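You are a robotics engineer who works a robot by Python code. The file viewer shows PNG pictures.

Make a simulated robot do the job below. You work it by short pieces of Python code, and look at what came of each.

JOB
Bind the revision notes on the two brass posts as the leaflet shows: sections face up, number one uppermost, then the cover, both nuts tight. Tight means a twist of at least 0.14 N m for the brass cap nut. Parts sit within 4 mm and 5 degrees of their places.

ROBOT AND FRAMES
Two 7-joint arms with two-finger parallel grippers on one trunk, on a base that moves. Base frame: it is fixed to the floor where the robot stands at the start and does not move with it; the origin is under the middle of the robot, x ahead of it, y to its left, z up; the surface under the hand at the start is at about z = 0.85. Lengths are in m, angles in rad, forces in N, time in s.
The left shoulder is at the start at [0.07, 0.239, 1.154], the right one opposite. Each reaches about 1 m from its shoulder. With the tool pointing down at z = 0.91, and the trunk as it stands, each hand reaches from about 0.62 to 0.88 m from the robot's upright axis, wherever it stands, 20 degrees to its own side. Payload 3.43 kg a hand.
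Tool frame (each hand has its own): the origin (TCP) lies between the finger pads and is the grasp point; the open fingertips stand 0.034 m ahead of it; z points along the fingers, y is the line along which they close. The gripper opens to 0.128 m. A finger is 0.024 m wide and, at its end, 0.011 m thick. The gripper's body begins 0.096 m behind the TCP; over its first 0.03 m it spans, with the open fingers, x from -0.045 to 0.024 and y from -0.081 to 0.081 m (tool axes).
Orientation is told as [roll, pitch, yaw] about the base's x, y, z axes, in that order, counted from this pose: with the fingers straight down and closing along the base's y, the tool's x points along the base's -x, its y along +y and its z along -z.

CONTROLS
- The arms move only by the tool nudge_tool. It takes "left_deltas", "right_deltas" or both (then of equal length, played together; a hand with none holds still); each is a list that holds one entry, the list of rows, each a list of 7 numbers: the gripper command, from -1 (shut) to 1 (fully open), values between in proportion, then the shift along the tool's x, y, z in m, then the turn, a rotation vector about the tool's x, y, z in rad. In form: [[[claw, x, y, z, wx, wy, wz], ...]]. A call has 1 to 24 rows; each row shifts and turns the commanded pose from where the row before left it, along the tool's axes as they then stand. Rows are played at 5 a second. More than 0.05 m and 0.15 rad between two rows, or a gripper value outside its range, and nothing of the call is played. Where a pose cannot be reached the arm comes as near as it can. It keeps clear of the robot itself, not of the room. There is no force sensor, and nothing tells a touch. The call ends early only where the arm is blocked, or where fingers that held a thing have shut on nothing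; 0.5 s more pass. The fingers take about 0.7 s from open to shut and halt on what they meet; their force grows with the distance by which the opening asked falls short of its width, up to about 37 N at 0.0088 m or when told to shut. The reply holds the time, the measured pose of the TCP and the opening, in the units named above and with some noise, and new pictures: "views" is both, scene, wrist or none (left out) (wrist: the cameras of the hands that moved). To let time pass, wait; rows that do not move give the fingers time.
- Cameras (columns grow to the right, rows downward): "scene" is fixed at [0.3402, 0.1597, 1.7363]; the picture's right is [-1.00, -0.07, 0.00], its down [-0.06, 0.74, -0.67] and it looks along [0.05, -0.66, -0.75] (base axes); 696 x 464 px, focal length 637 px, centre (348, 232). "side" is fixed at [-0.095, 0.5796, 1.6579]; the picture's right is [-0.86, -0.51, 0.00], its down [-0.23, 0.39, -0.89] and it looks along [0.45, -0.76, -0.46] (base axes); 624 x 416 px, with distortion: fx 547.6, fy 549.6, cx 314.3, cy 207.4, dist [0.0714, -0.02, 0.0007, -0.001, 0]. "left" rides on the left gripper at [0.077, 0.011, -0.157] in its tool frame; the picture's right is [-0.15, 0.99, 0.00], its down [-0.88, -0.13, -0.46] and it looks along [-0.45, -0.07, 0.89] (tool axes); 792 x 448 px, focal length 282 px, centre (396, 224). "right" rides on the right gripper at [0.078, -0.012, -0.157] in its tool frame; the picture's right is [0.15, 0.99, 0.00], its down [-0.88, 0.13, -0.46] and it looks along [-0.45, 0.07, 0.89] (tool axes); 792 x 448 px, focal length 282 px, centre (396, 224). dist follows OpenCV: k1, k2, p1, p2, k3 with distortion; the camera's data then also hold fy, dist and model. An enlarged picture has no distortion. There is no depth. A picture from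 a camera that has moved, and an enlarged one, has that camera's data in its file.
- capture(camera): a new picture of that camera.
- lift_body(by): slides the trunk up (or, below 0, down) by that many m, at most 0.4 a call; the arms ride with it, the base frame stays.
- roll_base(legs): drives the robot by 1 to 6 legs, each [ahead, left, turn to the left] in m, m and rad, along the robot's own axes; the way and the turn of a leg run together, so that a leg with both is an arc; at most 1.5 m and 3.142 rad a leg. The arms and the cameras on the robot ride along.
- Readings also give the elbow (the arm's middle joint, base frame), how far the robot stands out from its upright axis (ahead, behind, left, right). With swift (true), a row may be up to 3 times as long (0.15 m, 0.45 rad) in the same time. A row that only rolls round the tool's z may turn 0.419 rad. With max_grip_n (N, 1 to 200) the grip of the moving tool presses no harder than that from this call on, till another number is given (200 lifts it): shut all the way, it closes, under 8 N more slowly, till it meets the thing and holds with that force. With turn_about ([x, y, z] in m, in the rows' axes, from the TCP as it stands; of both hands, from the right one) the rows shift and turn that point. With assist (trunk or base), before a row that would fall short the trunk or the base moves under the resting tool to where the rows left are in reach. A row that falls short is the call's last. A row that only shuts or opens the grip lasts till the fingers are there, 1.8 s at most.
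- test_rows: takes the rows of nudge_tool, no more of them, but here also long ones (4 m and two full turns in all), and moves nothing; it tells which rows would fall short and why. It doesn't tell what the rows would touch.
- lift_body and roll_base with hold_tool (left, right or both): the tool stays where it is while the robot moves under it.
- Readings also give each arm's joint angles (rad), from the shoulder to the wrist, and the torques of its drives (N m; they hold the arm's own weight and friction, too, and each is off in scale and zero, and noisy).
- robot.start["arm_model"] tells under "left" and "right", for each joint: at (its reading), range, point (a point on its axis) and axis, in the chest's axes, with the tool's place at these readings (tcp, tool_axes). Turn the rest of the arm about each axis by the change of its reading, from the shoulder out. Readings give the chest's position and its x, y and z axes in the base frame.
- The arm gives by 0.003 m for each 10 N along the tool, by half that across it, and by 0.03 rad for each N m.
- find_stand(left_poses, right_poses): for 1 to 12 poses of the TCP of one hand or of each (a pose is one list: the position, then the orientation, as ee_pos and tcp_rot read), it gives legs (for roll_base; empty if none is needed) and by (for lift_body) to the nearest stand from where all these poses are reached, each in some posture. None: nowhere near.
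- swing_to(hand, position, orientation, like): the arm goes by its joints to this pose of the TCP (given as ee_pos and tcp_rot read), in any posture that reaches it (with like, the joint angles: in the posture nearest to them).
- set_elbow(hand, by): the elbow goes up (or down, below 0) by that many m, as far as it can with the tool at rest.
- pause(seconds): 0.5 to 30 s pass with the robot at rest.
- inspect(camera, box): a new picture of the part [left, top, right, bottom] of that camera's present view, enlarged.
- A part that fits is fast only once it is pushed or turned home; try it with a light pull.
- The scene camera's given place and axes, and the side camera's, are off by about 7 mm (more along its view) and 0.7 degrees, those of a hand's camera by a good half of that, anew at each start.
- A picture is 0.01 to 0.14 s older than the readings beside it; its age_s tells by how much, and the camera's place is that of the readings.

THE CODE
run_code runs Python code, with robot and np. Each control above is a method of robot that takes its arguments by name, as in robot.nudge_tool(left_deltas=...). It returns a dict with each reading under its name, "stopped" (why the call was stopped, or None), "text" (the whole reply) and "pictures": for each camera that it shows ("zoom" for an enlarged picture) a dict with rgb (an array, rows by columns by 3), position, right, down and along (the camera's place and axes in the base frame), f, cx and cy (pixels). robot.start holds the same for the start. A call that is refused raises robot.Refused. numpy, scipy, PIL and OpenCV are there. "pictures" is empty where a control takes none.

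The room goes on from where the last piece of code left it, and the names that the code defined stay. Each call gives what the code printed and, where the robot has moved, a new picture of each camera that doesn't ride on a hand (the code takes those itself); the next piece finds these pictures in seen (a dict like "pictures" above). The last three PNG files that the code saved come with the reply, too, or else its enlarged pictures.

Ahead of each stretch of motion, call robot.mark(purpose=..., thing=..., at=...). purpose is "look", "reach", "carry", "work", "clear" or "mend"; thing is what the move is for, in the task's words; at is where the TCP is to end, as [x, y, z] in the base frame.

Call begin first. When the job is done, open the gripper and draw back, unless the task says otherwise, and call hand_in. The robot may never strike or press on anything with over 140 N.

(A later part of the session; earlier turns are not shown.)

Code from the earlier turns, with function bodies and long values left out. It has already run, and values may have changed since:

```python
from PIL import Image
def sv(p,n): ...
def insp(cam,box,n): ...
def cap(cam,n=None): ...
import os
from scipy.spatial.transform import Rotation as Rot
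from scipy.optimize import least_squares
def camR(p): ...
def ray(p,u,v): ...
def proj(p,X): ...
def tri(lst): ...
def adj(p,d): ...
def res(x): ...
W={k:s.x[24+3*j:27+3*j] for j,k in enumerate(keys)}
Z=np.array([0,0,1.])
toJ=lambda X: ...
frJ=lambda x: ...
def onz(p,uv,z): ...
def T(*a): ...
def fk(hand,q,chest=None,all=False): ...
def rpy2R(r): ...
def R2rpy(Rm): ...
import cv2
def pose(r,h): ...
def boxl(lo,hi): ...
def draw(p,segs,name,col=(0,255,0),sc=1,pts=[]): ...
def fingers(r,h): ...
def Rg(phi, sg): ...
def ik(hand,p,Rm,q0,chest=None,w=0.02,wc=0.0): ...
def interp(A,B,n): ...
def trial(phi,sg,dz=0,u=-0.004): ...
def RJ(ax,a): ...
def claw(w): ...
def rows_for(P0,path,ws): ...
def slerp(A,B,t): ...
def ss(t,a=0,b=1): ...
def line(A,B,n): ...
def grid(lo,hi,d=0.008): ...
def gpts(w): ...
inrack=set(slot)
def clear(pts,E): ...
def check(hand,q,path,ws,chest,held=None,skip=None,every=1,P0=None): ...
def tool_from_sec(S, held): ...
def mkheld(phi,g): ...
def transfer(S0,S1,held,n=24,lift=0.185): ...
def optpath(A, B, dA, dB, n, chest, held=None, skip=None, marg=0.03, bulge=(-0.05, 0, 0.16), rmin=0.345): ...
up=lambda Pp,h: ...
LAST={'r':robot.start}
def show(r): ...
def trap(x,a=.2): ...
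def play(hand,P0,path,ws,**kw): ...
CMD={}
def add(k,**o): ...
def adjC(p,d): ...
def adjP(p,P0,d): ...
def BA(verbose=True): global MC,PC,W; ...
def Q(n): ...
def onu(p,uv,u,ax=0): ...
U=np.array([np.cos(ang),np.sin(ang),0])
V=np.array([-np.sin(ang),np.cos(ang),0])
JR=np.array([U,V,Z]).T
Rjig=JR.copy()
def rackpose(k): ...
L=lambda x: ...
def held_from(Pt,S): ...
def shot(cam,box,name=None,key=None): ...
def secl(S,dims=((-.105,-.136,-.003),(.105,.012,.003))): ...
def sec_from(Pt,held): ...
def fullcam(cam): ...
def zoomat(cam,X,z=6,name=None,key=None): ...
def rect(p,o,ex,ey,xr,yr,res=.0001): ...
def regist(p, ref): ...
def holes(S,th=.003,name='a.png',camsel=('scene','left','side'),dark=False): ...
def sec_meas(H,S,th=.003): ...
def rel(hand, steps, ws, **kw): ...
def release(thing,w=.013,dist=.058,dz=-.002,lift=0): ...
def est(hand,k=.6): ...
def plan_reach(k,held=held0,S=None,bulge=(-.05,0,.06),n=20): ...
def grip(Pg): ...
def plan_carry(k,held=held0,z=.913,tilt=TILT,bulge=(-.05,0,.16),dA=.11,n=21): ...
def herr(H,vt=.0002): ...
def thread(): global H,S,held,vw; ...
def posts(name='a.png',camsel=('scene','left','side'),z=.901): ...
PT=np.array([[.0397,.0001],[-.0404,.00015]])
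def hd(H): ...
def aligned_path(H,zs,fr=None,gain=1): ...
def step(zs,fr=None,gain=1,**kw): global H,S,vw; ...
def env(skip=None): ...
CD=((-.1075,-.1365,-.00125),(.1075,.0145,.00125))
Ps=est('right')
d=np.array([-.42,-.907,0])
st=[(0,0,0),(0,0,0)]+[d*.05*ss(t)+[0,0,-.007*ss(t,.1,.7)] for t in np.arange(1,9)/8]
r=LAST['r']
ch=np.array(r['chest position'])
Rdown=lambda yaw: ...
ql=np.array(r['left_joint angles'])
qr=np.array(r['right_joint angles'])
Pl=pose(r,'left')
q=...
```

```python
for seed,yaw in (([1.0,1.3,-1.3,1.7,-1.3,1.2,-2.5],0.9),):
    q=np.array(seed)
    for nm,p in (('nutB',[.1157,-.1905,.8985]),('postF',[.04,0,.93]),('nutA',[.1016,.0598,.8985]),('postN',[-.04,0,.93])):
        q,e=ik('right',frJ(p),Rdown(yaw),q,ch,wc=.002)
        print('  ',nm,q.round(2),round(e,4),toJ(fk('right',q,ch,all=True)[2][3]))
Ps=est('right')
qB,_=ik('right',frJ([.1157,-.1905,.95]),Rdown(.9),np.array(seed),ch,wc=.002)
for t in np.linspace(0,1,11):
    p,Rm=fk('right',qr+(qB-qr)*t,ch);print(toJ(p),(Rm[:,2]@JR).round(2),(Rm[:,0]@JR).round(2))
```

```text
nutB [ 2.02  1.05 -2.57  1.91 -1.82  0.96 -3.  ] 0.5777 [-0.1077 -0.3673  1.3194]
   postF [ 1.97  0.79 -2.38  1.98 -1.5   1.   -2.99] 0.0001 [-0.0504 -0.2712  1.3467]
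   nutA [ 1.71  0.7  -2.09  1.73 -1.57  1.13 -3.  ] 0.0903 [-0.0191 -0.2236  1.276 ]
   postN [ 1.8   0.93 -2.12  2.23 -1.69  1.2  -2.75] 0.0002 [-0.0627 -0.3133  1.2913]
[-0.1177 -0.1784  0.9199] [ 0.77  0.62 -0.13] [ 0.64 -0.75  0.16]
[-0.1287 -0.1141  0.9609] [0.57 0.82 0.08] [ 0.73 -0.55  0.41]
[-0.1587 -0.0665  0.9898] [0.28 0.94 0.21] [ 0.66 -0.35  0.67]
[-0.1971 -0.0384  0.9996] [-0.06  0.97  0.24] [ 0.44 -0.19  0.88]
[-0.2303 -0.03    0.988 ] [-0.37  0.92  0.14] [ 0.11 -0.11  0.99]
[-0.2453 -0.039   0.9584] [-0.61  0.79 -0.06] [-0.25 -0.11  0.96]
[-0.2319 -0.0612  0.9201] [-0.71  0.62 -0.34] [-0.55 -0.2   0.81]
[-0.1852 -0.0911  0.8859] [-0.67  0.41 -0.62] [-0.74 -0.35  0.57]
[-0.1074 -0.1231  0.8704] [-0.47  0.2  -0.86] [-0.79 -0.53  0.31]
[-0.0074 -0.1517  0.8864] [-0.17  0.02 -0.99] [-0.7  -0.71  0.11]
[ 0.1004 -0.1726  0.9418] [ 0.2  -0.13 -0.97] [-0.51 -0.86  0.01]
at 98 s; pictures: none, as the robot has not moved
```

```python
def ikq7(p,q7,seed):
    yaw=3.3;q=np.array(seed)
    for i in range(3):
        q,e=ik('right',frJ(p),Rdown(yaw),np.array(seed),ch,wc=.002);yaw+=q[6]-q7
    return q,yaw,e
seed=[1.55,1.2,-1.8,1.8,1.4,-1.3,-2.5]
for nm,p in (('nutB',[.1157,-.1905,.8985]),('postF',[.04,0,.93]),('nutA',[.1016,.0598,.8985]),('postN',[-.04,0,.93])):
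    q,yaw,e=ikq7(p,-2.75,seed);print(nm,q.round(2),round(yaw,2),round(e,4),toJ(fk('right',q,ch,all=True)[2][3]))
qB,yaw,_=ikq7([.1157,-.1905,.95],-2.75,seed)
for t in np.linspace(0,1,11):
    p,Rm=fk('right',qr+(qB-qr)*t,ch);print(toJ(p),(Rm[:,2]@JR).round(2),(Rm[:,0]@JR).round(2))
q=qr
for pp in interp(Ps,(frJ([.1157,-.1905,.95]),Rdown(yaw)),14): q,e=ik('right',*pp,q,ch,wc=.002);print(q.round(2),round(e,3))
```

```text
nutB [ 1.52  1.2  -1.8   1.69  1.52 -1.3  -2.75] 3.24 0.0001 [-0.1319 -0.401   1.2279]
postF [ 1.57  0.94 -1.79  1.98  1.48 -1.37 -2.75] 3.8 0.0001 [-0.0608 -0.3148  1.2373]
nutA [ 1.51  0.75 -1.78  1.7   1.49 -1.33 -2.75] 3.71 0.0001 [-0.0256 -0.2423  1.2174]
postN [ 1.57  0.98 -1.82  2.23  1.41 -1.37 -2.75] 4.01 0.0001 [-0.0702 -0.3292  1.2369]
[-0.1177 -0.1784  0.9199] [ 0.77  0.62 -0.13] [ 0.64 -0.75  0.16]
[-0.0952 -0.1517  0.8845] [ 0.67  0.7  -0.25] [ 0.74 -0.63  0.24]
[-0.0712 -0.1328  0.8543] [ 0.57  0.73 -0.37] [ 0.82 -0.49  0.31]
[-0.0453 -0.1217  0.8309] [ 0.48  0.72 -0.5 ] [ 0.87 -0.34  0.35]
[-0.0177 -0.118   0.8159] [ 0.39  0.68 -0.62] [ 0.91 -0.18  0.37]
[ 0.011  -0.1208  0.8107] [ 0.32  0.6  -0.73] [ 0.93 -0.04  0.37]
[ 0.0393 -0.129   0.8162] [ 0.25  0.51 -0.83] [0.94 0.09 0.34]
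[ 0.0656 -0.1414  0.8331] [ 0.19  0.39 -0.9 ] [0.94 0.2  0.28]
[ 0.0882 -0.1565  0.8614] [ 0.13  0.26 -0.96] [0.93 0.29 0.2 ]
[ 0.1053 -0.1733  0.9007] [ 0.06  0.13 -0.99] [0.93 0.36 0.11]
[ 0.1157 -0.1905  0.95  ] [ 0. -0. -1.] [0.92 0.4  0.  ]
[ 0.81  1.72 -2.05  2.24  1.39  0.85 -2.25] 0.0
[ 0.83  1.76 -1.95  2.24  1.37  0.64 -2.22] 0.0
[ 0.84  1.79 -1.83  2.23  1.32  0.44 -2.16] 0.0
[ 0.8   1.8  -1.68  2.22  1.2   0.26 -2.02] 0.0
[ 0.51  1.8  -1.34  2.19  0.97  0.15 -1.77] 0.001
[ 0.03  1.86 -0.86  2.17  0.82  0.13 -1.58] 0.001
[-0.3   1.97 -0.57  2.13  0.78  0.15 -1.49] 0.0
[-0.49  2.12 -0.44  2.09  0.78  0.19 -1.44] 0.0
[-0.61  2.28 -0.39  2.04  0.77  0.24 -1.38] 0.0
[-0.7   2.43 -0.38  1.98  0.75  0.3  -1.32] 0.0
[-0.77  2.57 -0.39  1.92  0.69  0.36 -1.24] 0.0
[-0.78  2.57 -0.31  1.86  0.17  0.35 -0.75] 0.001
[-0.8   2.57 -0.22  1.79 -0.26  0.43 -0.37] 0.001
[-0.84  2.57 -0.13  1.72 -0.54  0.54 -0.15] 0.0
at 98 s; pictures: none, as the robot has not moved
```

```python
def nutview(cs,name='a.png',camsel=('scene','left','side'),h=.012,R=.011):
    tiles=[]
    for c in cs:
        row=[]
        for cam in camsel:
            q=zoomat(cam,frJ(c),6)
            if cam=='left': q['position']=q['position']-U*LREG[0]-V*LREG[1]
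            im,xs,ys=rect(q,frJ(c),U,V,(-.022,.022),(-.022,.022),.0001);im=im.copy()
            cv2.circle(im,(220,220),int(R*1e4),(0,255,0),1)
            b=toJ(onz(q,proj(q,frJ(c)-Z*h),frJ(c)[2]))-c;cv2.circle(im,(int(220+b[0]*1e4),int(220+b[1]*1e4)),int(R*1e4),(0,120,255),1);row.append(im)
        tiles.append(np.hstack(row))
    Image.fromarray(np.vstack(tiles)).save(name)
def lreg():
    global LREG
    LREG=regist(zoomat('left',frJ([0,.005,.89]),4.2),Q('Lp'))[1];return LREG
print(lreg())
nB=np.array([.1157,-.1912,.874]);nA=np.array([.1016,.0598,.874]);nutview([nB,nA])
def jpose(p,q567,q0):
    s=least_squares(lambda x:np.r_[(fk('right',np.r_[x,q567],ch)[0]-frJ(p))*10,.05*(x-q0)],q0);return np.r_[s.x,q567]
q1=jpose([-.06,-.17,1.03],[1.4,.45,-2.1],np.array([1.0,1.6,-2.05,2.25]));P1=fk('right',q1,ch);print(q1)
q2,e=ik('right',frJ([*nB[:2],1.0]),Rdown(1.9),np.array([1.45,1.3,-1.8,1.7,1.5,-1.3,-1.5]),ch,wc=.002);print(q2,e)
path=line(Ps,P1,7);check('right',qr,path,.02,ch,P0=Ps);print(robot.test_rows(right_deltas=[rows_for(Ps,path,.02)])['text'])
for t in np.linspace(0,1,9):
    p,Rm=fk('right',q1+(q2-q1)*t,ch);F,B=gpts(.038);print(toJ(p),clear(p+F@Rm.T,env()),clear(p+B@Rm.T,env()))
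```

```text
[-0.0007 -0.0018]
[ 1.1047  1.9428 -1.9184  2.3902  1.4     0.45   -2.1   ]
[ 1.6476  1.2352 -1.6966  1.7268  1.5876 -1.5145 -1.4103] 6.3162763067094e-05
0 [-0.111 -0.18   0.923] [ 0.75  1.67 -2.1   2.24  1.4   1.04 -2.27] 0.0 F (0.0165, 'stack') B (0.022, 'table') S  arm (0.1767, 'table')
1 [-0.103 -0.178  0.939] [ 0.75  1.71 -2.03  2.27  1.4   0.97 -2.26] 0.0 F (0.0246, 'stack') B (0.0262, 'board') S  arm (0.181, 'walls')
2 [-0.093 -0.176  0.961] [ 0.75  1.77 -1.95  2.31  1.42  0.87 -2.24] 0.0 F (0.0433, 'stack') B (0.0361, 'walls') S  arm (0.1796, 'walls')
3 [-0.081 -0.174  0.985] [ 0.75  1.83 -1.86  2.35  1.43  0.77 -2.21] 0.0 F (0.0657, 'stack') B (0.0283, 'walls') S  arm (0.1832, 'walls')
4 [-0.071 -0.172  1.008] [ 0.76  1.87 -1.78  2.37  1.44  0.68 -2.18] 0.0 F (0.0868, 'stack') B (0.0423, 'walls') S  arm (0.1911, 'walls')
5 [-0.063 -0.171  1.024] [ 0.76  1.9  -1.71  2.39  1.45  0.62 -2.15] 0.0 F (0.1024, 'stack') B (0.0568, 'walls') S  arm (0.1993, 'walls')
6 [-0.06 -0.17  1.03] [ 0.76  1.91 -1.68  2.39  1.46  0.6  -2.14] 0.0 F (0.1084, 'stack') B (0.0628, 'walls') S  arm (0.203, 'walls')
max step 0.0267751967723681 0.029605406165719085
every row is in reach
[-0.06 -0.17  1.03] (0.1002, 'stack') (0.0628, 'walls')
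[-0.032  -0.1631  0.9859] (0.0522, 'stack') (0.0366, 'walls')
[-0.0043 -0.1608  0.9513] (0.0169, 'stack') (0.0222, 'walls')
[ 0.0228 -0.1625  0.9278] (0.0082, 'stack') (0.0193, 'walls')
[ 0.0487 -0.1671  0.9164] (0.0014, 'fstop') (0.0287, 'walls')
[ 0.0721 -0.1734  0.918 ] (0.006, 'stack') (0.0501, 'walls')
[ 0.0918 -0.1802  0.9328] (0.019, 'stack') (0.0837, 'walls')
[ 0.1066 -0.1864  0.9603] (0.0452, 'stack') (0.09, 'leaf5')
[ 0.1157 -0.1912  1.    ] (0.062, 'leaf2') (0.0862, 'leaf7')
at 98 s; pictures: scene, side, a.png
```

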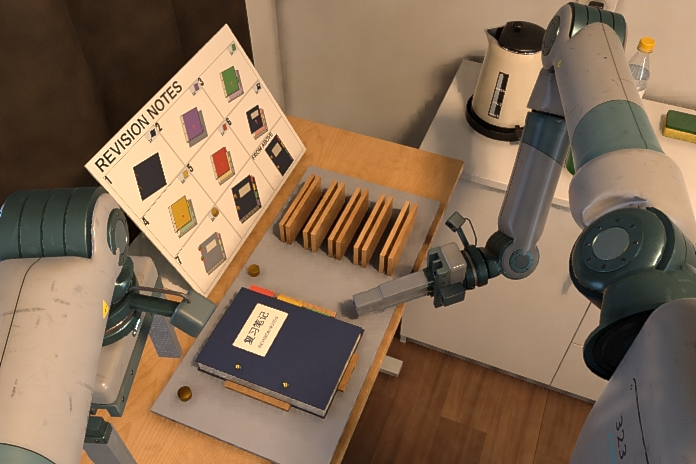

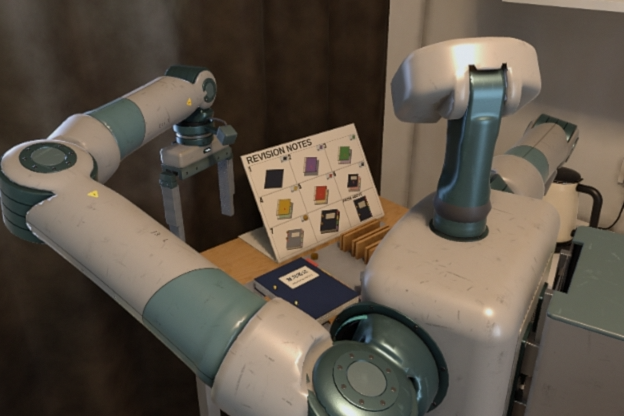

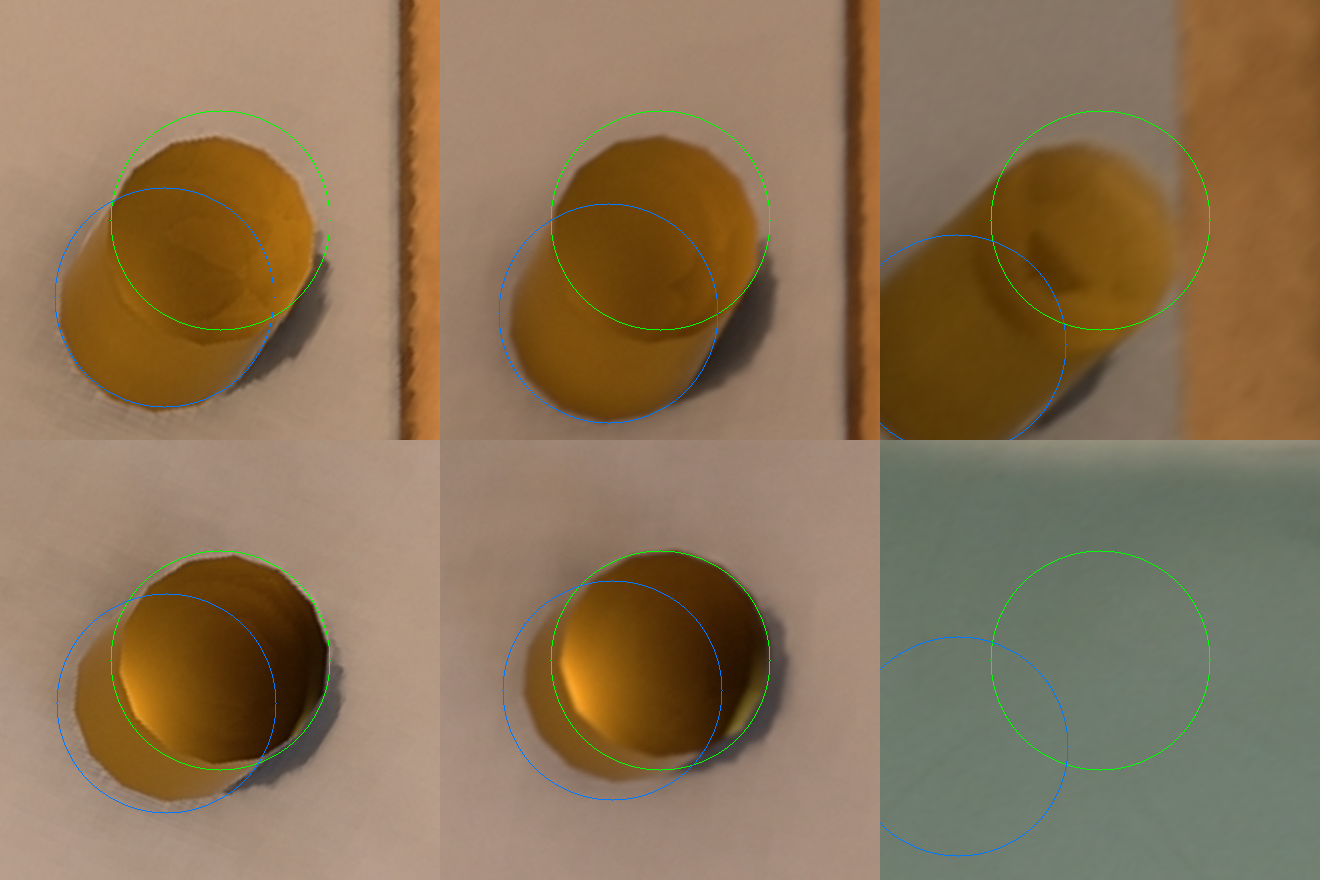

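```python
nB=np.array([.1157,-.1905,.8722]);nA=np.array([.1025,.0591,.8728])
q1=jpose([-.07,-.172,1.025],[1.42,.5,-2.15],np.array([1.0,1.6,-2.05,2.25]));P1=fk('right',q1,ch);print(q1)
q2=jpose([.065,-.18,.985],[1.5,-.7,-1.7],np.array([1.4,1.5,-1.8,2.0]));P2=fk('right',q2,ch);print(q2)
path=line(Ps,P1,6);check('right',qr,path,.02,ch,P0=Ps);print(robot.test_rows(right_deltas=[rows_for(Ps,path,.02)])['text'])
for t in np.linspace(0,1,9):
    p,Rm=fk('right',q1+(q2-q1)*t,ch);F,B=gpts(.038);print(toJ(p),clear(p+F@Rm.T,env()),clear(p+B@Rm.T,env()))
P3=(frJ([*nB[:2],.925]),Rdown(1.9))
def arc(A,B,n,a=.8,z0=.3): 
    out=[]
    for t in np.arange(1,n+1)/n:
        p=A[0]+(B[0]-A[0])*np.array([ss(t,0,a+.1),ss(t,0,a+.1),ss(t,z0,1)]);out.append((p,slerp(A[1],B[1],trap(t/(a+.1)))))
    return out
check('right',q2,arc(P2,P3,10),.036,ch,P0=P2)
```

```text
[ 1.0787  1.9464 -1.9469  2.4031  1.42    0.5    -2.15  ]
[ 1.4816  1.6398 -1.7111  2.0972  1.5    -0.7    -1.7   ]
0 [-0.111 -0.18   0.925] [ 0.76  1.67 -2.1   2.25  1.4   1.03 -2.27] 0.0 F (0.017, 'stack') B (0.0227, 'table') S  arm (0.1776, 'table')
1 [-0.103 -0.178  0.945] [ 0.75  1.73 -2.02  2.29  1.41  0.95 -2.26] 0.0 F (0.0292, 'stack') B (0.03, 'board') S  arm (0.1825, 'walls')
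2 [-0.092 -0.176  0.971] [ 0.75  1.8  -1.93  2.33  1.42  0.85 -2.24] 0.0 F (0.0523, 'stack') B (0.0353, 'walls') S  arm (0.1843, 'walls')
3 [-0.081 -0.174  0.997] [ 0.76  1.86 -1.84  2.37  1.44  0.74 -2.22] 0.0 F (0.0768, 'stack') B (0.0372, 'walls') S  arm (0.1919, 'walls')
4 [-0.073 -0.173  1.017] [ 0.76  1.9  -1.76  2.39  1.46  0.67 -2.19] 0.0 F (0.0961, 'stack') B (0.053, 'walls') S  arm (0.2011, 'walls')
5 [-0.07  -0.172  1.025] [ 0.76  1.92 -1.73  2.4   1.47  0.64 -2.18] 0.0 F (0.1038, 'stack') B (0.0602, 'walls') S  arm (0.2056, 'walls')
max step 0.02817996962995689 0.030500590014947527
every row is in reach
[-0.07  -0.172  1.025] (0.0956, 'stack') (0.0602, 'walls')
[-0.0532 -0.1655  1.0075] (0.0755, 'stack') (0.0484, 'walls')
[-0.036  -0.1615  0.993 ] (0.0591, 'stack') (0.043, 'walls')
[-0.0184 -0.1598  0.9819] (0.0467, 'stack') (0.0419, 'walls')
[-0.0007 -0.1604  0.9744] (0.0387, 'stack') (0.0445, 'walls')
[ 0.0169 -0.1629  0.9709] (0.0359, 'stack') (0.0512, 'walls')
[ 0.034  -0.1672  0.9714] (0.039, 'stack') (0.0621, 'walls')
[ 0.0502 -0.173   0.9761] (0.0474, 'stack') (0.0773, 'walls')
[ 0.065 -0.18   0.985] (0.0602, 'stack') (0.0965, 'walls')
0 [ 0.067 -0.18   0.985] [ 1.47  1.63 -1.69  2.09  1.49 -0.74 -1.68] 0.0 F (0.061, 'stack') B (0.0998, 'walls') S  arm (0.2606, 'walls')
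1 [ 0.071 -0.181  0.985] [ 1.48  1.59 -1.66  2.07  1.48 -0.84 -1.62] 0.0 F (0.0632, 'stack') B (0.1092, 'walls') S  arm (0.2708, 'walls')
2 [ 0.078 -0.183  0.985] [ 1.49  1.54 -1.64  2.04  1.49 -0.97 -1.56] 0.0 F (0.0658, 'stack') B (0.1203, 'walls') S  arm (0.282, 'walls')
3 [ 0.086 -0.184  0.982] [ 1.5   1.48 -1.62  1.99  1.49 -1.08 -1.52] 0.0 F (0.0655, 'stack') B (0.1275, 'walls') S  arm (0.2869, 'leaf7')
4 [ 0.095 -0.186  0.973] [ 1.5   1.42 -1.62  1.93  1.49 -1.18 -1.48] 0.0 F (0.0576, 'stack') B (0.1228, 'leaf6') S  arm (0.2666, 'leaf7')
5 [ 0.103 -0.188  0.961] [ 1.49  1.36 -1.62  1.86  1.5  -1.26 -1.45] 0.0 F (0.0469, 'stack') B (0.0999, 'leaf5') S  arm (0.2435, 'leaf7')
6 [ 0.109 -0.189  0.949] [ 1.49  1.29 -1.64  1.79  1.51 -1.33 -1.43] 0.0 F (0.0385, 'stack') B (0.0767, 'leaf5') S  arm (0.2193, 'leaf7')
7 [ 0.114 -0.19   0.937] [ 1.48  1.24 -1.65  1.73  1.51 -1.39 -1.41] 0.0 F (0.0286, 'nutB') B (0.0586, 'leaf5') S  arm (0.1982, 'leaf7')
8 [ 0.116 -0.19   0.928] [ 1.47  1.22 -1.65  1.71  1.51 -1.4  -1.41] 0.0 F (0.0205, 'nutB') B (0.0515, 'leaf5') S  arm (0.1882, 'leaf7')
9 [ 0.116 -0.19   0.925] [ 1.46  1.22 -1.65  1.7   1.51 -1.39 -1.41] 0.0 F (0.0172, 'nutB') B (0.0495, 'leaf4') S  arm (0.1865, 'leaf7')
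max step 0.014507003468223497 0.09905253804459627
at 98 s; pictures: scene, side
```

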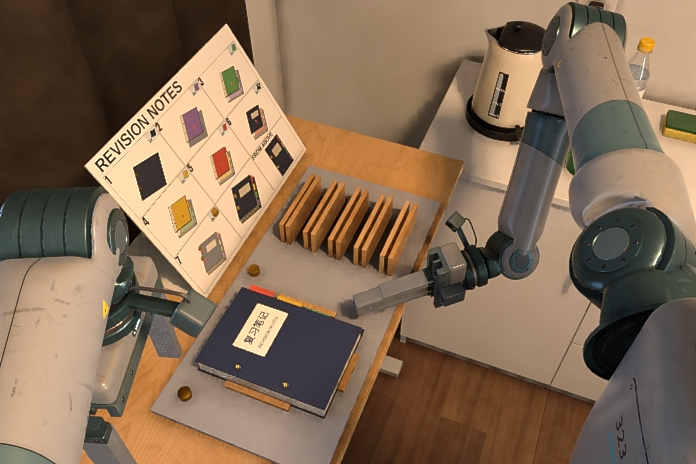

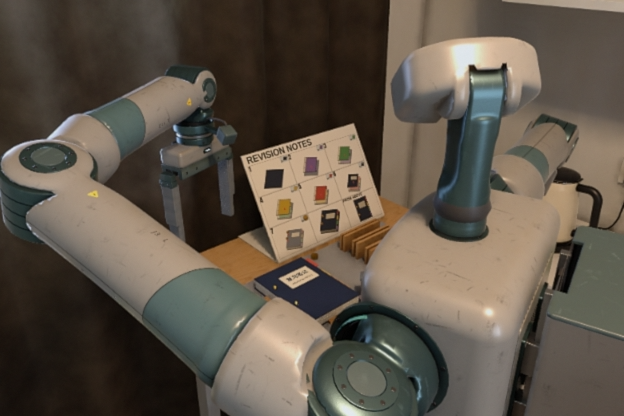

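```python
robot.mark(purpose='reach',thing='first brass cap nut',at=L(frJ([*nB[:2],.898])))
r=play('right',Ps,path,[.0135,.02,.028,.036,.036,.036])
q2=jpose([.065,-.18,1.0],[1.5,-.7,-1.7],np.array([1.4,1.5,-1.8,2.0]));P2=fk('right',q2,ch)
qa=np.array(r['right_joint angles']);cl=[]
for t in np.linspace(0,1,9):
    p,Rm=fk('right',qa+(q2-qa)*t,ch);F,B=gpts(.038);cl.append(min(clear(p+F@Rm.T,env()),clear(p+B@Rm.T,env())))
print(cl)
if min(cl)[0]>.03 and r['stopped'] is None:
    r=robot.swing_to(hand='right',position=L(P2[0]),orientation=L(R2rpy(P2[1])),like=L(q2));show(r);CMD['right']=P2
    Ps=est('right');path=arc(Ps,P3,9)
    check('right',np.array(r['right_joint angles']),path,.036,ch,P0=Ps,every=2);print(robot.test_rows(right_deltas=[rows_for(Ps,path,.036)])['text'])
```

```text
t 99.2 stopped None | pos J [-0.0717 -0.1725  1.0247] err mm [-1.7 -0.5 -0.3] rot err [ 0.001  0.006 -0.004] w 0.0362
  q [0.885, 1.934, -1.819, 2.419, 1.468, 0.583, -2.19] tau [-0.97, 14.64, 5.69, 4.79, -0.39, 0.9, 0.01] chest [0.0033, -0.0021, 1.2433]
[(0.0641, 'walls'), (0.0521, 'walls'), (0.0469, 'walls'), (0.0461, 'walls'), (0.0447, 'stack'), (0.0423, 'stack'), (0.046, 'stack'), (0.0561, 'stack'), (0.0722, 'stack')]
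time_s: 101.9
left_ee_pos: [0.5568, -0.1014, 1.1791]
left_tcp_rot: [0.001, 0.002, 0.002]
left_width: 0.1283
left_joint angles: [1.878, 0.051, -1.518, 1.47, -1.272, 1.667, -1.7]
left_joint torques: [19.55, 3.24, 13.64, -1.48, -0.35, -0.01, -0.45]
left_elbow: [0.4797, 0.2308, 1.3736]
right_ee_pos: [0.5091, -0.4789, 0.9982]
right_tcp_rot: [-0.693, 0.054, 2.131]
right_width: 0.0362
right_joint angles: [1.36, 1.665, -1.559, 2.133, 1.496, -0.695, -1.682]
right_joint torques: [6.9, 5.56, 9.64, 2.26, -0.21, 0.59, 0.03]
right_elbow: [0.0625, -0.672, 1.2438]
trunk travel left (down, up): [-0.723, 0.217]
robot x, y, heading: [0.0011, 0.0011, 0.001]
stands out: [0.602, 0.299, 0.305, 0.742]
chest position: [0.0039, -0.0023, 1.2434]
chest axes: [[1.0, 0.0, -0.0032], [0.0, 1.0, 0.0024], [0.0032, -0.0024, 1.0]]
0 [ 0.068 -0.181  1.   ] [ 1.36  1.64 -1.55  2.1   1.5  -0.74 -1.67] 0.0 F (0.0735, 'stack') B (0.1123, 'walls') S  arm (0.2729, 'walls')
2 [ 0.081 -0.184  0.999] [ 1.39  1.53 -1.49  2.04  1.49 -1.03 -1.55] 0.0 F (0.0786, 'stack') B (0.1364, 'walls') S  arm (0.2935, 'kettle')
4 [ 0.099 -0.187  0.977] [ 1.41  1.39 -1.49  1.9   1.49 -1.26 -1.47] 0.0 F (0.0613, 'stack') B (0.116, 'leaf6') S  arm (0.2609, 'leaf7')
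6 [ 0.113 -0.19   0.943] [ 1.4   1.25 -1.53  1.74  1.49 -1.42 -1.42] 0.0 F (0.0343, 'nutB') B (0.0635, 'leaf5') S  arm (0.2043, 'leaf7')
8 [ 0.116 -0.19   0.925] [ 1.38  1.22 -1.55  1.7   1.48 -1.43 -1.41] 0.0 F (0.0172, 'nutB') B (0.0495, 'leaf4') S  arm (0.1865, 'leaf7')
max step 0.019295213547425437 0.11393347514557643
every row is in reach
at 102 s; pictures: scene, side
```

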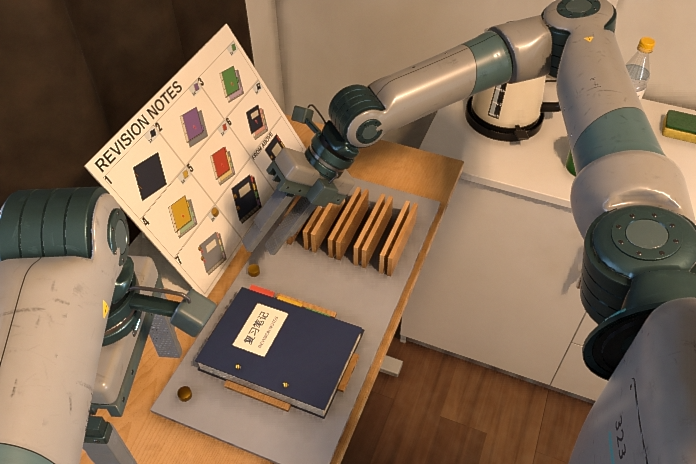

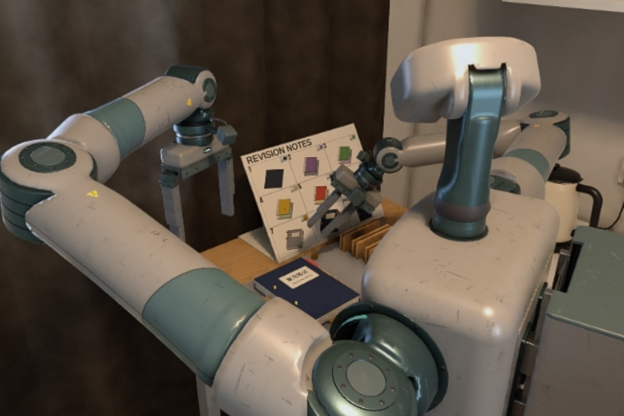

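```python
P3=(frJ([*nB[:2],.909]),Rdown(1.9));path=arc(Ps,P3,11,a=.7,z0=.2)
r=play('right',Ps,path,.036)
def circ(c,R=.0105,n=28): 
    a=np.linspace(0,2*np.pi,n+1);X=c+R*(np.cos(a)[:,None]*U+np.sin(a)[:,None]*V);return list(zip(X[:-1],X[1:]))
def multi(X,segs,name='a.png',camsel=('scene','left','side','right'),half=.032,pts=[]):
    tiles=[];vs={}
    for cam in camsel:
        q=zoomat(cam,X,6 if cam!='right' else 4)
        if cam=='left': q['position']=q['position']-U*LREG[0]-V*LREG[1]
        # virtual upright view centred on X
        al=X-q['position'];D=np.linalg.norm(al);al/=D;ri=np.cross(al,Z);ri/=np.linalg.norm(ri);dn=np.cross(al,ri)
        im,xs,ys=rect(q,X,ri,dn,(-half,half-1e-9),(-half,half-1e-9),half/320)
        v=dict(rgb=im,position=q['position'],right=ri,down=dn,along=al,f=D/(half/320),cx=320.5,cy=320.5);vs[cam]=v
        draw(v,segs,'/tmp/t.png',pts=pts);tiles.append(np.array(Image.open('/tmp/t.png')))
    while len(tiles)%2: tiles.append(tiles[0]*0)
    Image.fromarray(np.vstack([np.hstack(tiles[i:i+2]) for i in range(0,len(tiles),2)])).save(name);return vs
print(lreg())
vs=multi(frJ(nB),fingers(r,'right')+circ(frJ(nB)))
```

```text
t 104.7 stopped None | pos J [ 0.1161 -0.191   0.9082] err mm [ 0.4 -0.5 -0.8] rot err [0.004 0.004 0.005] w 0.0362
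  q [1.415, 1.22, -1.625, 1.714, 1.491, -1.379, -1.401] tau [15.6, 4.49, 9.53, 2.35, -0.22, 0.03, 0.11] chest [0.006, -0.0027, 1.2421]
[-0.0007 -0.0018]
at 105 s; pictures: scene, side, t.png, a.png
```

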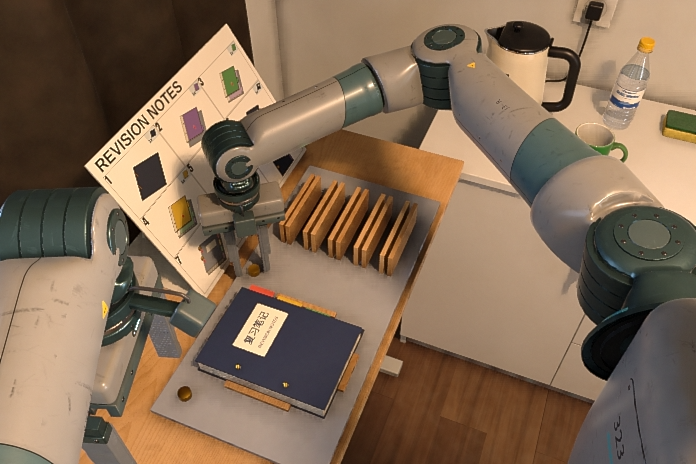

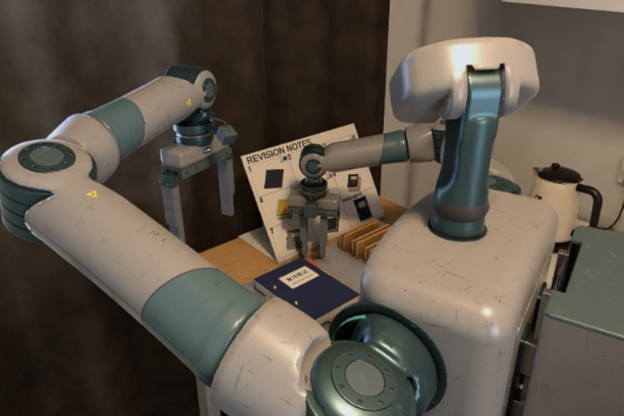

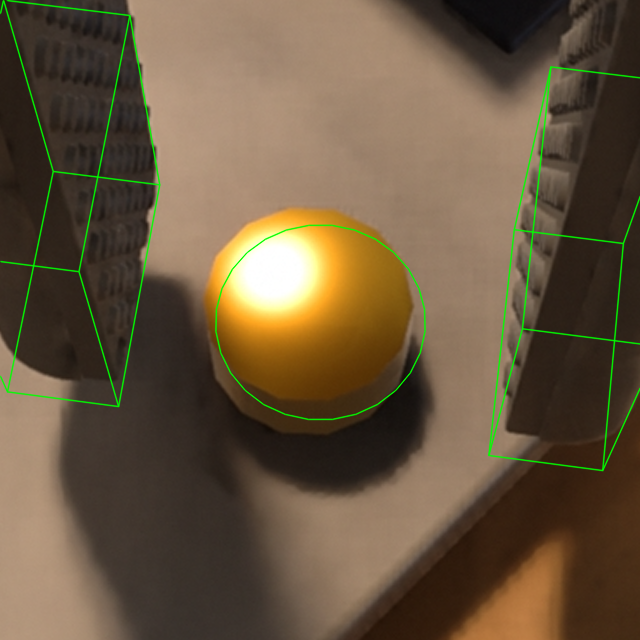

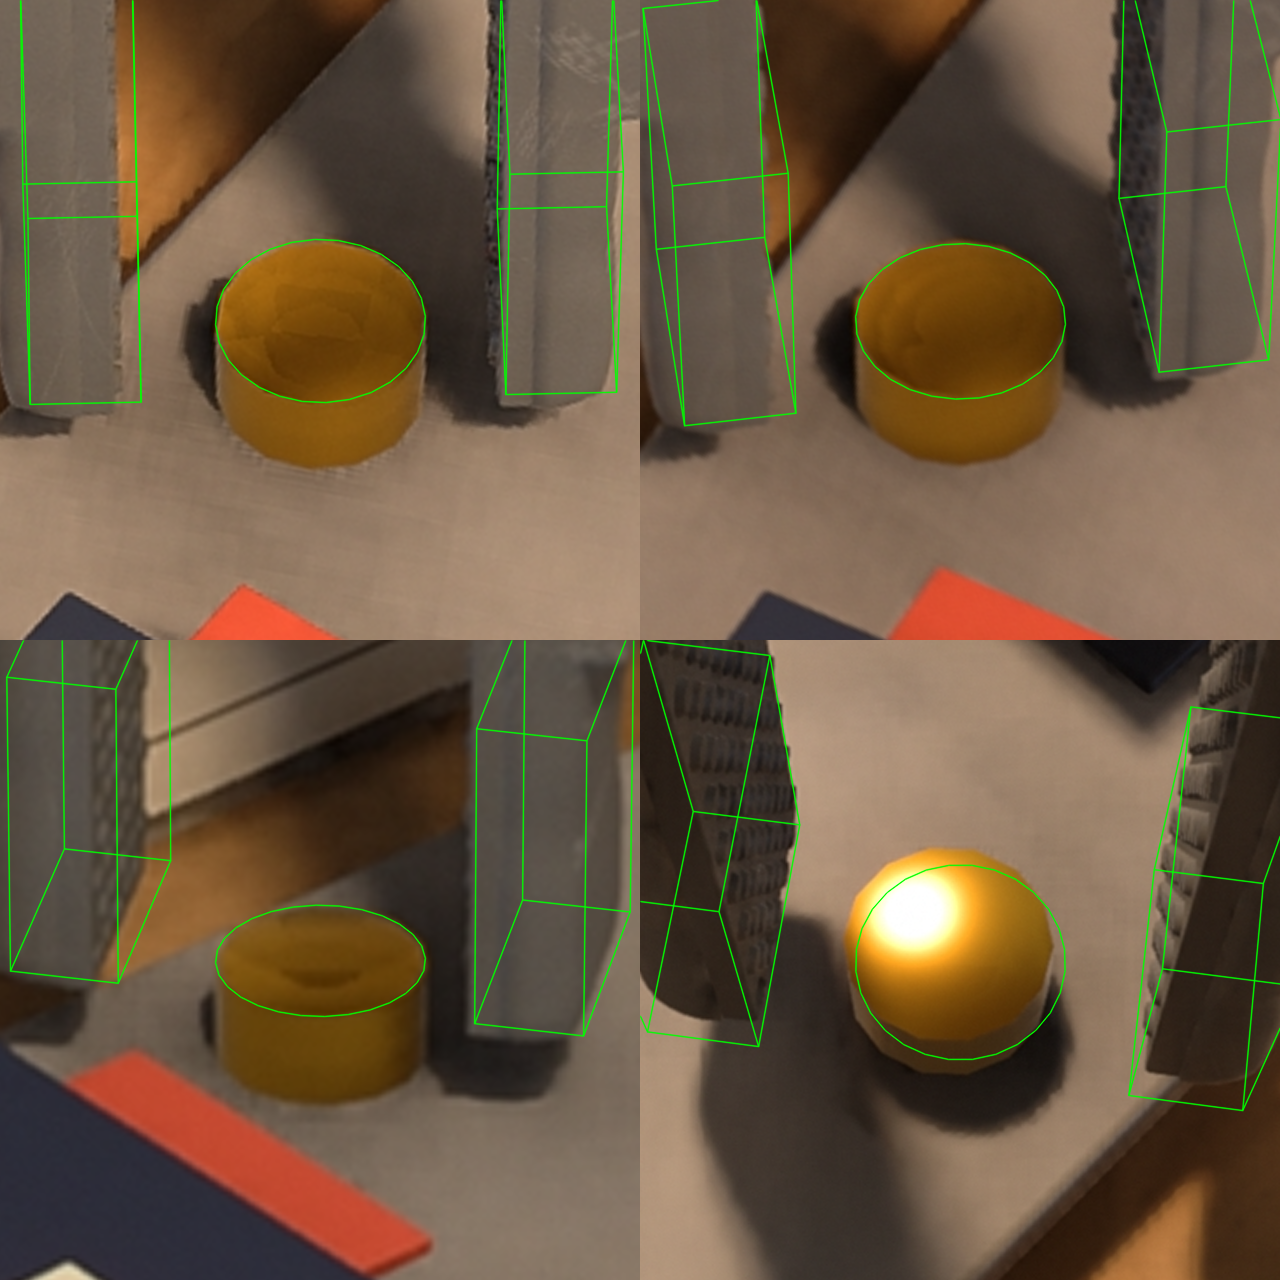

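```python
Pt=pose(r,'right');d=(vs['scene']['right']*.00135+Pt[1][:,0]*.0003)@JR;print(d)
r=rel('right',[d*.8+[0,0,-.003],d+[0,0,-.008],d+[0,0,-.011],d+[0,0,-.011]],[.036,.036,.036,0],max_grip_n=16)
_multi=multi
def multi(*a,**k):
    v=_multi(*a,**k);os.remove('/tmp/t.png');return v
vs=multi(frJ(nB),fingers(r,'right')+circ(frJ(nB)));rG=r
shot('right',[330,160,462,235+30],'b.png','Rg');
```

```text
[-0.0009 -0.001  -0.    ]
t 107.0 stopped None | pos J [ 0.1141 -0.1904  0.8979] err mm [-1.   1.5  0.7] rot err [-0.    -0.003 -0.006] w 0.0202
  q [1.395, 1.22, -1.627, 1.712, 1.477, -1.358, -1.395] tau [17.13, 4.63, 9.99, 2.0, -0.01, -0.26, -0.03] chest [0.006, -0.0027, 1.2421]
at 107 s; pictures: scene, side, a.png, b.png
```

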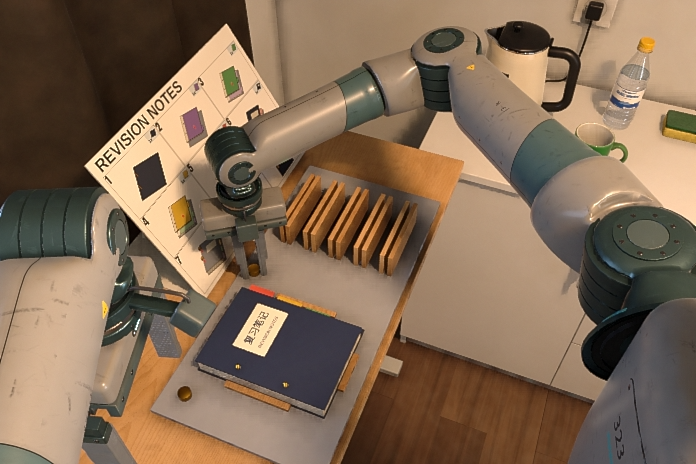

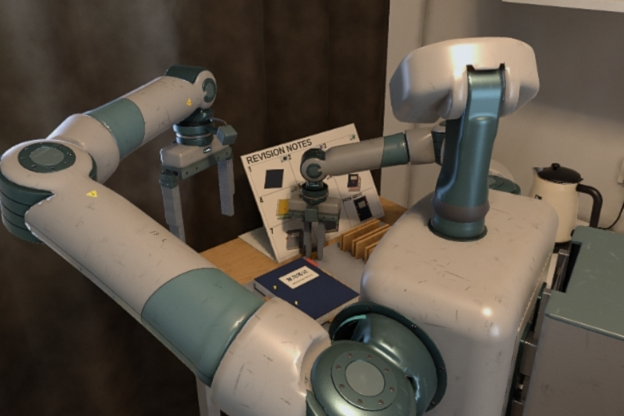

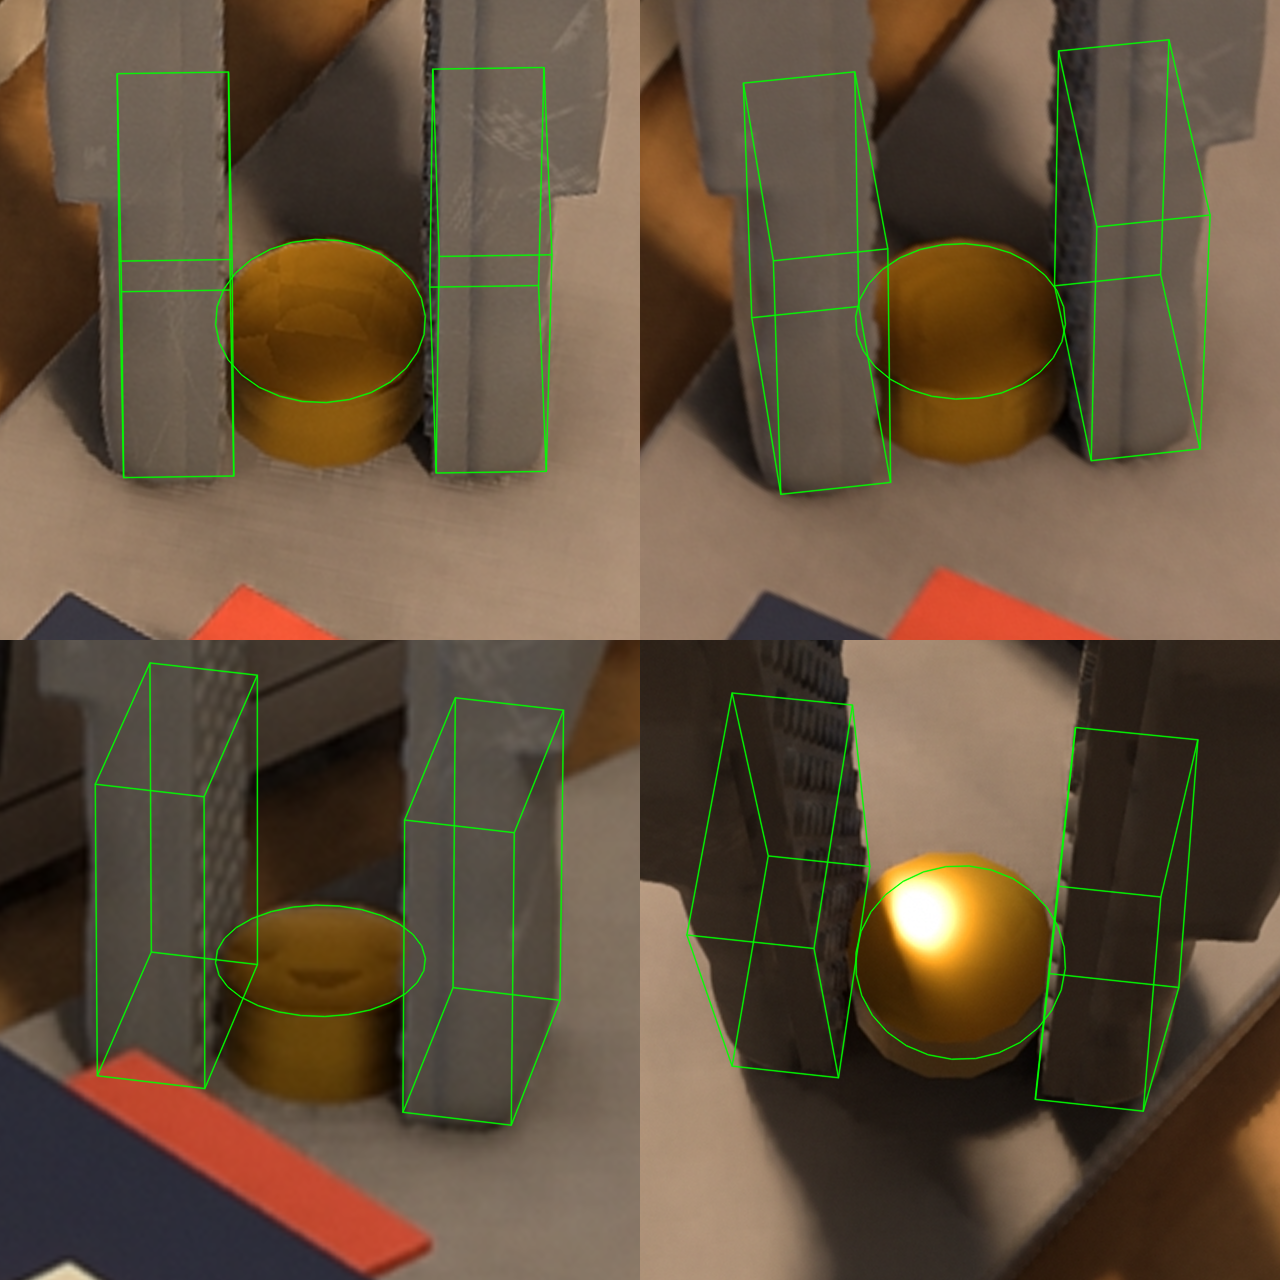

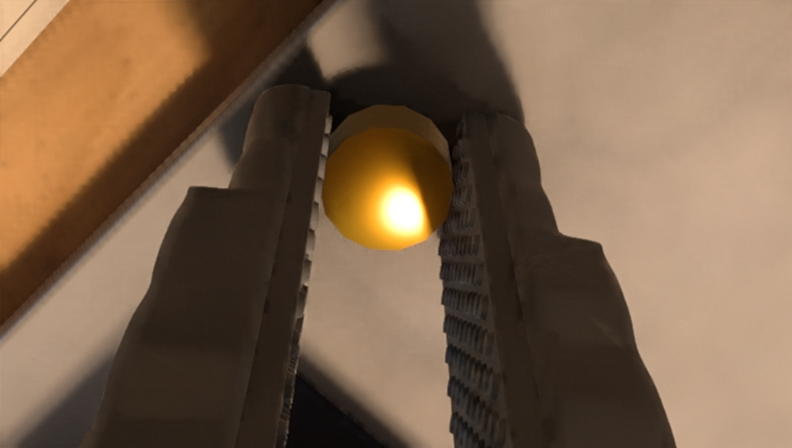

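```python
def label_corners(q,z=.8918):
    im,xs,ys=rect(q,frJ([0,0,z]),U,V,(0.0,.09),(-.125,-.005),.0002)
    g=cv2.GaussianBlur(im.astype(np.float32)[...,1],(0,0),1);m=(g>(np.percentile(g,20)+np.percentile(g,85))/2).astype(np.uint8)
    c=max(cv2.findContours(m,cv2.RETR_EXTERNAL,cv2.CHAIN_APPROX_NONE)[0],key=cv2.contourArea)[:,0,:].astype(float)
    lo,hi=c.min(0),c.max(0);ln={}
    for nm,ax,val in (('x0',0,lo[0]),('x1',0,hi[0]),('y0',1,lo[1]),('y1',1,hi[1])):
        o=1-ax;s=c[(abs(c[:,ax]-val)<14)&(c[:,o]>lo[o]+25)&(c[:,o]<hi[o]-25)];ln[nm]=np.polyfit(s[:,o],s[:,ax]+(.5 if nm[1]=='1' else -.5),1)
    out=[]
    for a in('x0','x1'):
        for b in('y0','y1'):
            x,y=np.linalg.solve([[1,-ln[a][0]],[-ln[b][0],1]],[ln[a][1],ln[b][1]]);out.append(frJ([xs[0]+x*.0002,ys[0]+y*.0002,z]))
    return np.array(out),im
def ext(cam,X,z):
    q=zoomat(cam,X,z)
    if cam=='left': q['position']=q['position']-U*LREG[0]-V*LREG[1]
    return q
qs=[ext(c,frJ([.04,-.06,.892]),z) for c,z in(('scene',6),('left',4.5),('side',6))];lc=[label_corners(q) for q in qs]
LAB=np.array([tri([(q,proj(q,c[0][i])) for q,c in zip(qs,lc)]) for i in range(4)]);print(toJ(LAB)*1000)
for c in lc: print((toJ(c[0])*1000).round(1).tolist())
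Image.fromarray(np.hstack([c[1] for c in lc])).save('a.png')
Ps=est('right');YAW=3.85
Pn=(frJ([*PT[0],.945]),Rdown(YAW))
def hop(A,B,n,ztop):
    out=[];d=Rot.from_matrix(B[1]@A[1].T).as_rotvec()
    for t in np.arange(1,n+1)/n:
        p=A[0]+(B[0]-A[0])*ss(t,.12,.92);p[2]=A[0][2]+(ztop-A[0][2])*ss(t,0,.33)+(B[0][2]-ztop)*ss(t,.6,1);out.append((p,slerp(A[1],B[1],trap((t-.06)/.92,.15))))
    return out
path=hop(Ps,Pn,18,frJ([0,0,.96])[2]);ch=np.array(r['chest position'])
check('right',np.array(r['right_joint angles']),path,.021,ch,P0=Ps,every=2)
print(robot.test_rows(right_deltas=[rows_for(Ps,path+[(Pn[0]-Z*.01,Rdown(YAW-a)) for a in (1,2,3,4,5,5.7)],0)])['text'])
```

```text
[[  11.5533 -117.0909  891.306 ]
 [  11.3266  -31.3559  891.9216]
 [  66.9367 -116.9228  891.5701]
 [  66.682   -31.1526  892.2602]]
[[11.3, -116.3, 891.8], [11.3, -30.9, 891.8], [66.6, -116.3, 891.8], [66.7, -31.1, 891.8]]
[[11.5, -117.1, 891.8], [11.4, -31.7, 891.8], [67.1, -117.1, 891.8], [67.0, -31.4, 891.8]]
[[11.0, -116.7, 891.8], [11.5, -31.6, 891.8], [66.7, -116.8, 891.8], [67.3, -31.7, 891.8]]
0 [ 0.115 -0.191  0.902] [ 1.39  1.22 -1.62  1.7   1.48 -1.36 -1.41] 0.0 F (-0.0041, 'nutB') B (0.038, 'leaf4') S  arm (0.1762, 'leaf6')
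2 [ 0.114 -0.189  0.929] [ 1.43  1.23 -1.6   1.72  1.5  -1.42 -1.51] 0.0 F (0.0212, 'nutB') B (0.0561, 'leaf4') S  arm (0.1898, 'leaf7')
4 [ 0.107 -0.172  0.956] [ 1.47  1.22 -1.58  1.77  1.52 -1.47 -1.72] 0.0 F (0.0312, 'stack') B (0.0666, 'leaf7') S  arm (0.2088, 'leaf8')
6 [ 0.095 -0.141  0.96 ] [ 1.48  1.19 -1.58  1.83  1.52 -1.49 -1.91] 0.0 F (0.034, 'stack') B (0.0761, 'leaf7') S  arm (0.2215, 'leaf8')
8 [ 0.08  -0.103  0.96 ] [ 1.48  1.14 -1.59  1.89  1.51 -1.49 -2.07] 0.0 F (0.0339, 'stack') B (0.094, 'leaf7') S  arm (0.2348, 'leaf8')
10 [ 0.065 -0.063  0.96 ] [ 1.49  1.08 -1.6   1.94  1.5  -1.49 -2.23] 0.0 F (0.0339, 'stack') B (0.1098, 'leaf7') S  arm (0.2514, 'leaf7')
12 [ 0.051 -0.029  0.957] [ 1.5   1.02 -1.62  1.98  1.49 -1.49 -2.41] 0.0 F (0.0225, 'postF') B (0.135, 'leaf4') S  arm (0.2688, 'leaf7')
14 [ 0.042 -0.006  0.951] [ 1.5   0.97 -1.64  2.    1.48 -1.47 -2.63] 0.0 F (0.0157, 'postF') B (0.1414, 'leaf4') S  arm (0.281, 'leaf7')
16 [0.04  0.    0.946] [ 1.5   0.96 -1.65  2.    1.47 -1.46 -2.79] 0.0 F (0.0127, 'postF') B (0.1408, 'postN') S  arm (0.2808, 'postF')
17 [0.04  0.    0.945] [ 1.5   0.96 -1.66  2.    1.47 -1.46 -2.8 ] 0.0 F (0.0121, 'postF') B (0.14, 'postF') S  arm (0.28, 'postF')
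max step 0.021340450907481334 0.13843449267672744
every row is in reach
at 107 s; pictures: scene, side, a.png
```

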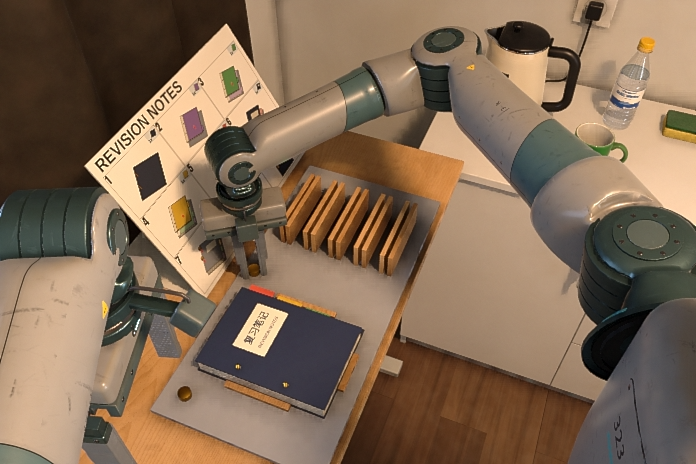

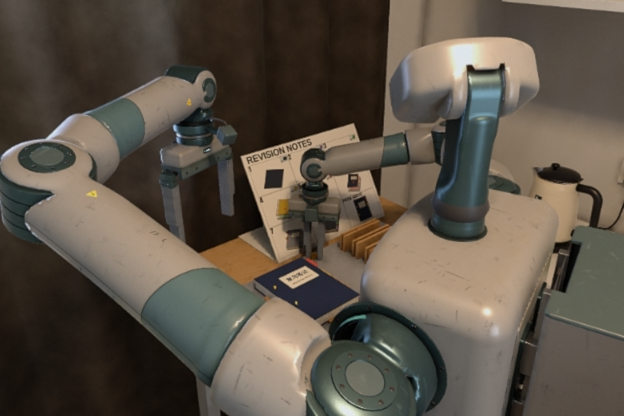

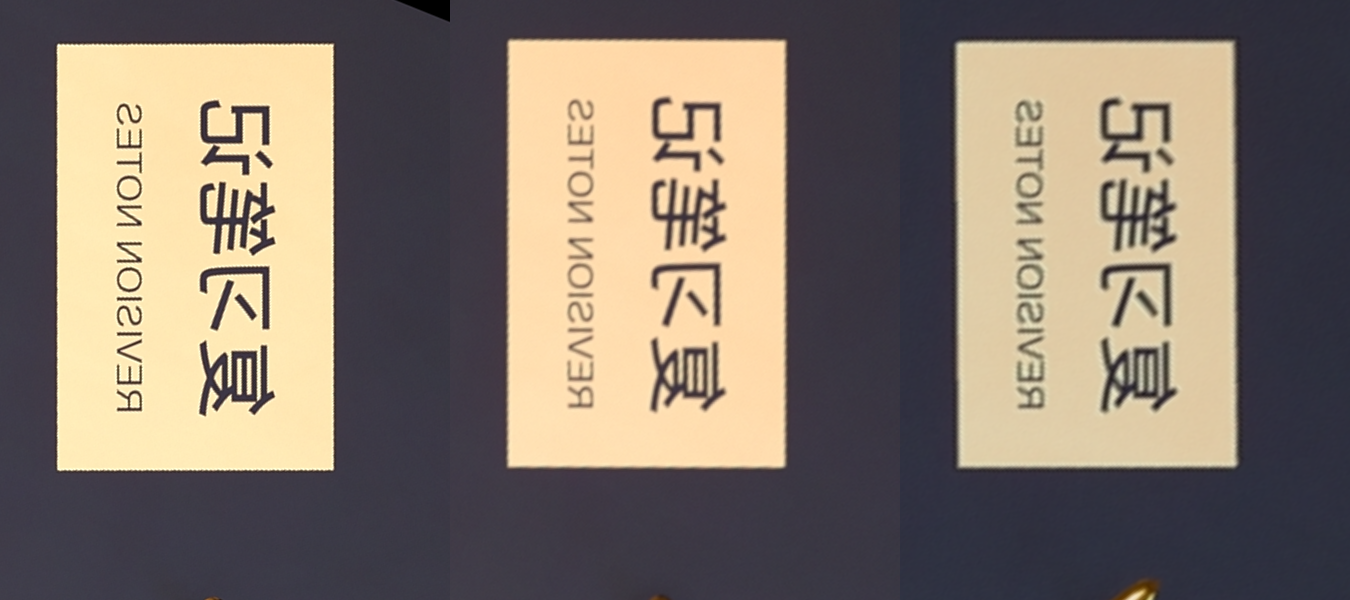

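```python
robot.mark(purpose='carry',thing='first brass cap nut',at=L(frJ([*PT[0],.93])))
r=play('right',Ps,path,0);print(r['text'].split('\n')[13:15])
NUT=np.array([0,0,.0255])
def nuttop(r): p,Rm=pose(r,'right');return p+Rm@NUT
print(lreg(),toJ(nuttop(r)))
vs=multi(frJ([*PT[0],.912]),fingers(r,'right')+circ(nuttop(r))+circ(frJ([*PT[0],.901]),.0015))
draw(shot('right',[250,100,620,330],key='Rv'),[],'b.png',sc=2,pts=list(LAB)+[frJ([*PT[1],.901]),frJ([*PT[0],.901])]+[a for a,b in circ(frJ(nA),n=8)])
```

```text
t 110.9 stopped None | pos J [0.0407 0.0004 0.9441] err mm [ 1.   0.3 -0.9] rot err [-0.001 -0.004 -0.002] w 0.0202
  q [1.501, 0.956, -1.641, 2.009, 1.473, -1.473, -2.789] tau [19.73, 1.28, 9.74, 2.25, -0.15, -0.11, -0.01] chest [0.005, -0.0028, 1.2388]
["right joints allow a turn about the tool's z of: [5.76, -0.175]", 'trunk travel left (down, up): [-0.723, 0.217]']
[-0.0007 -0.0017] [0.0408 0.0004 0.9186]
at 111 s; pictures: scene, side, a.png, b.png
```

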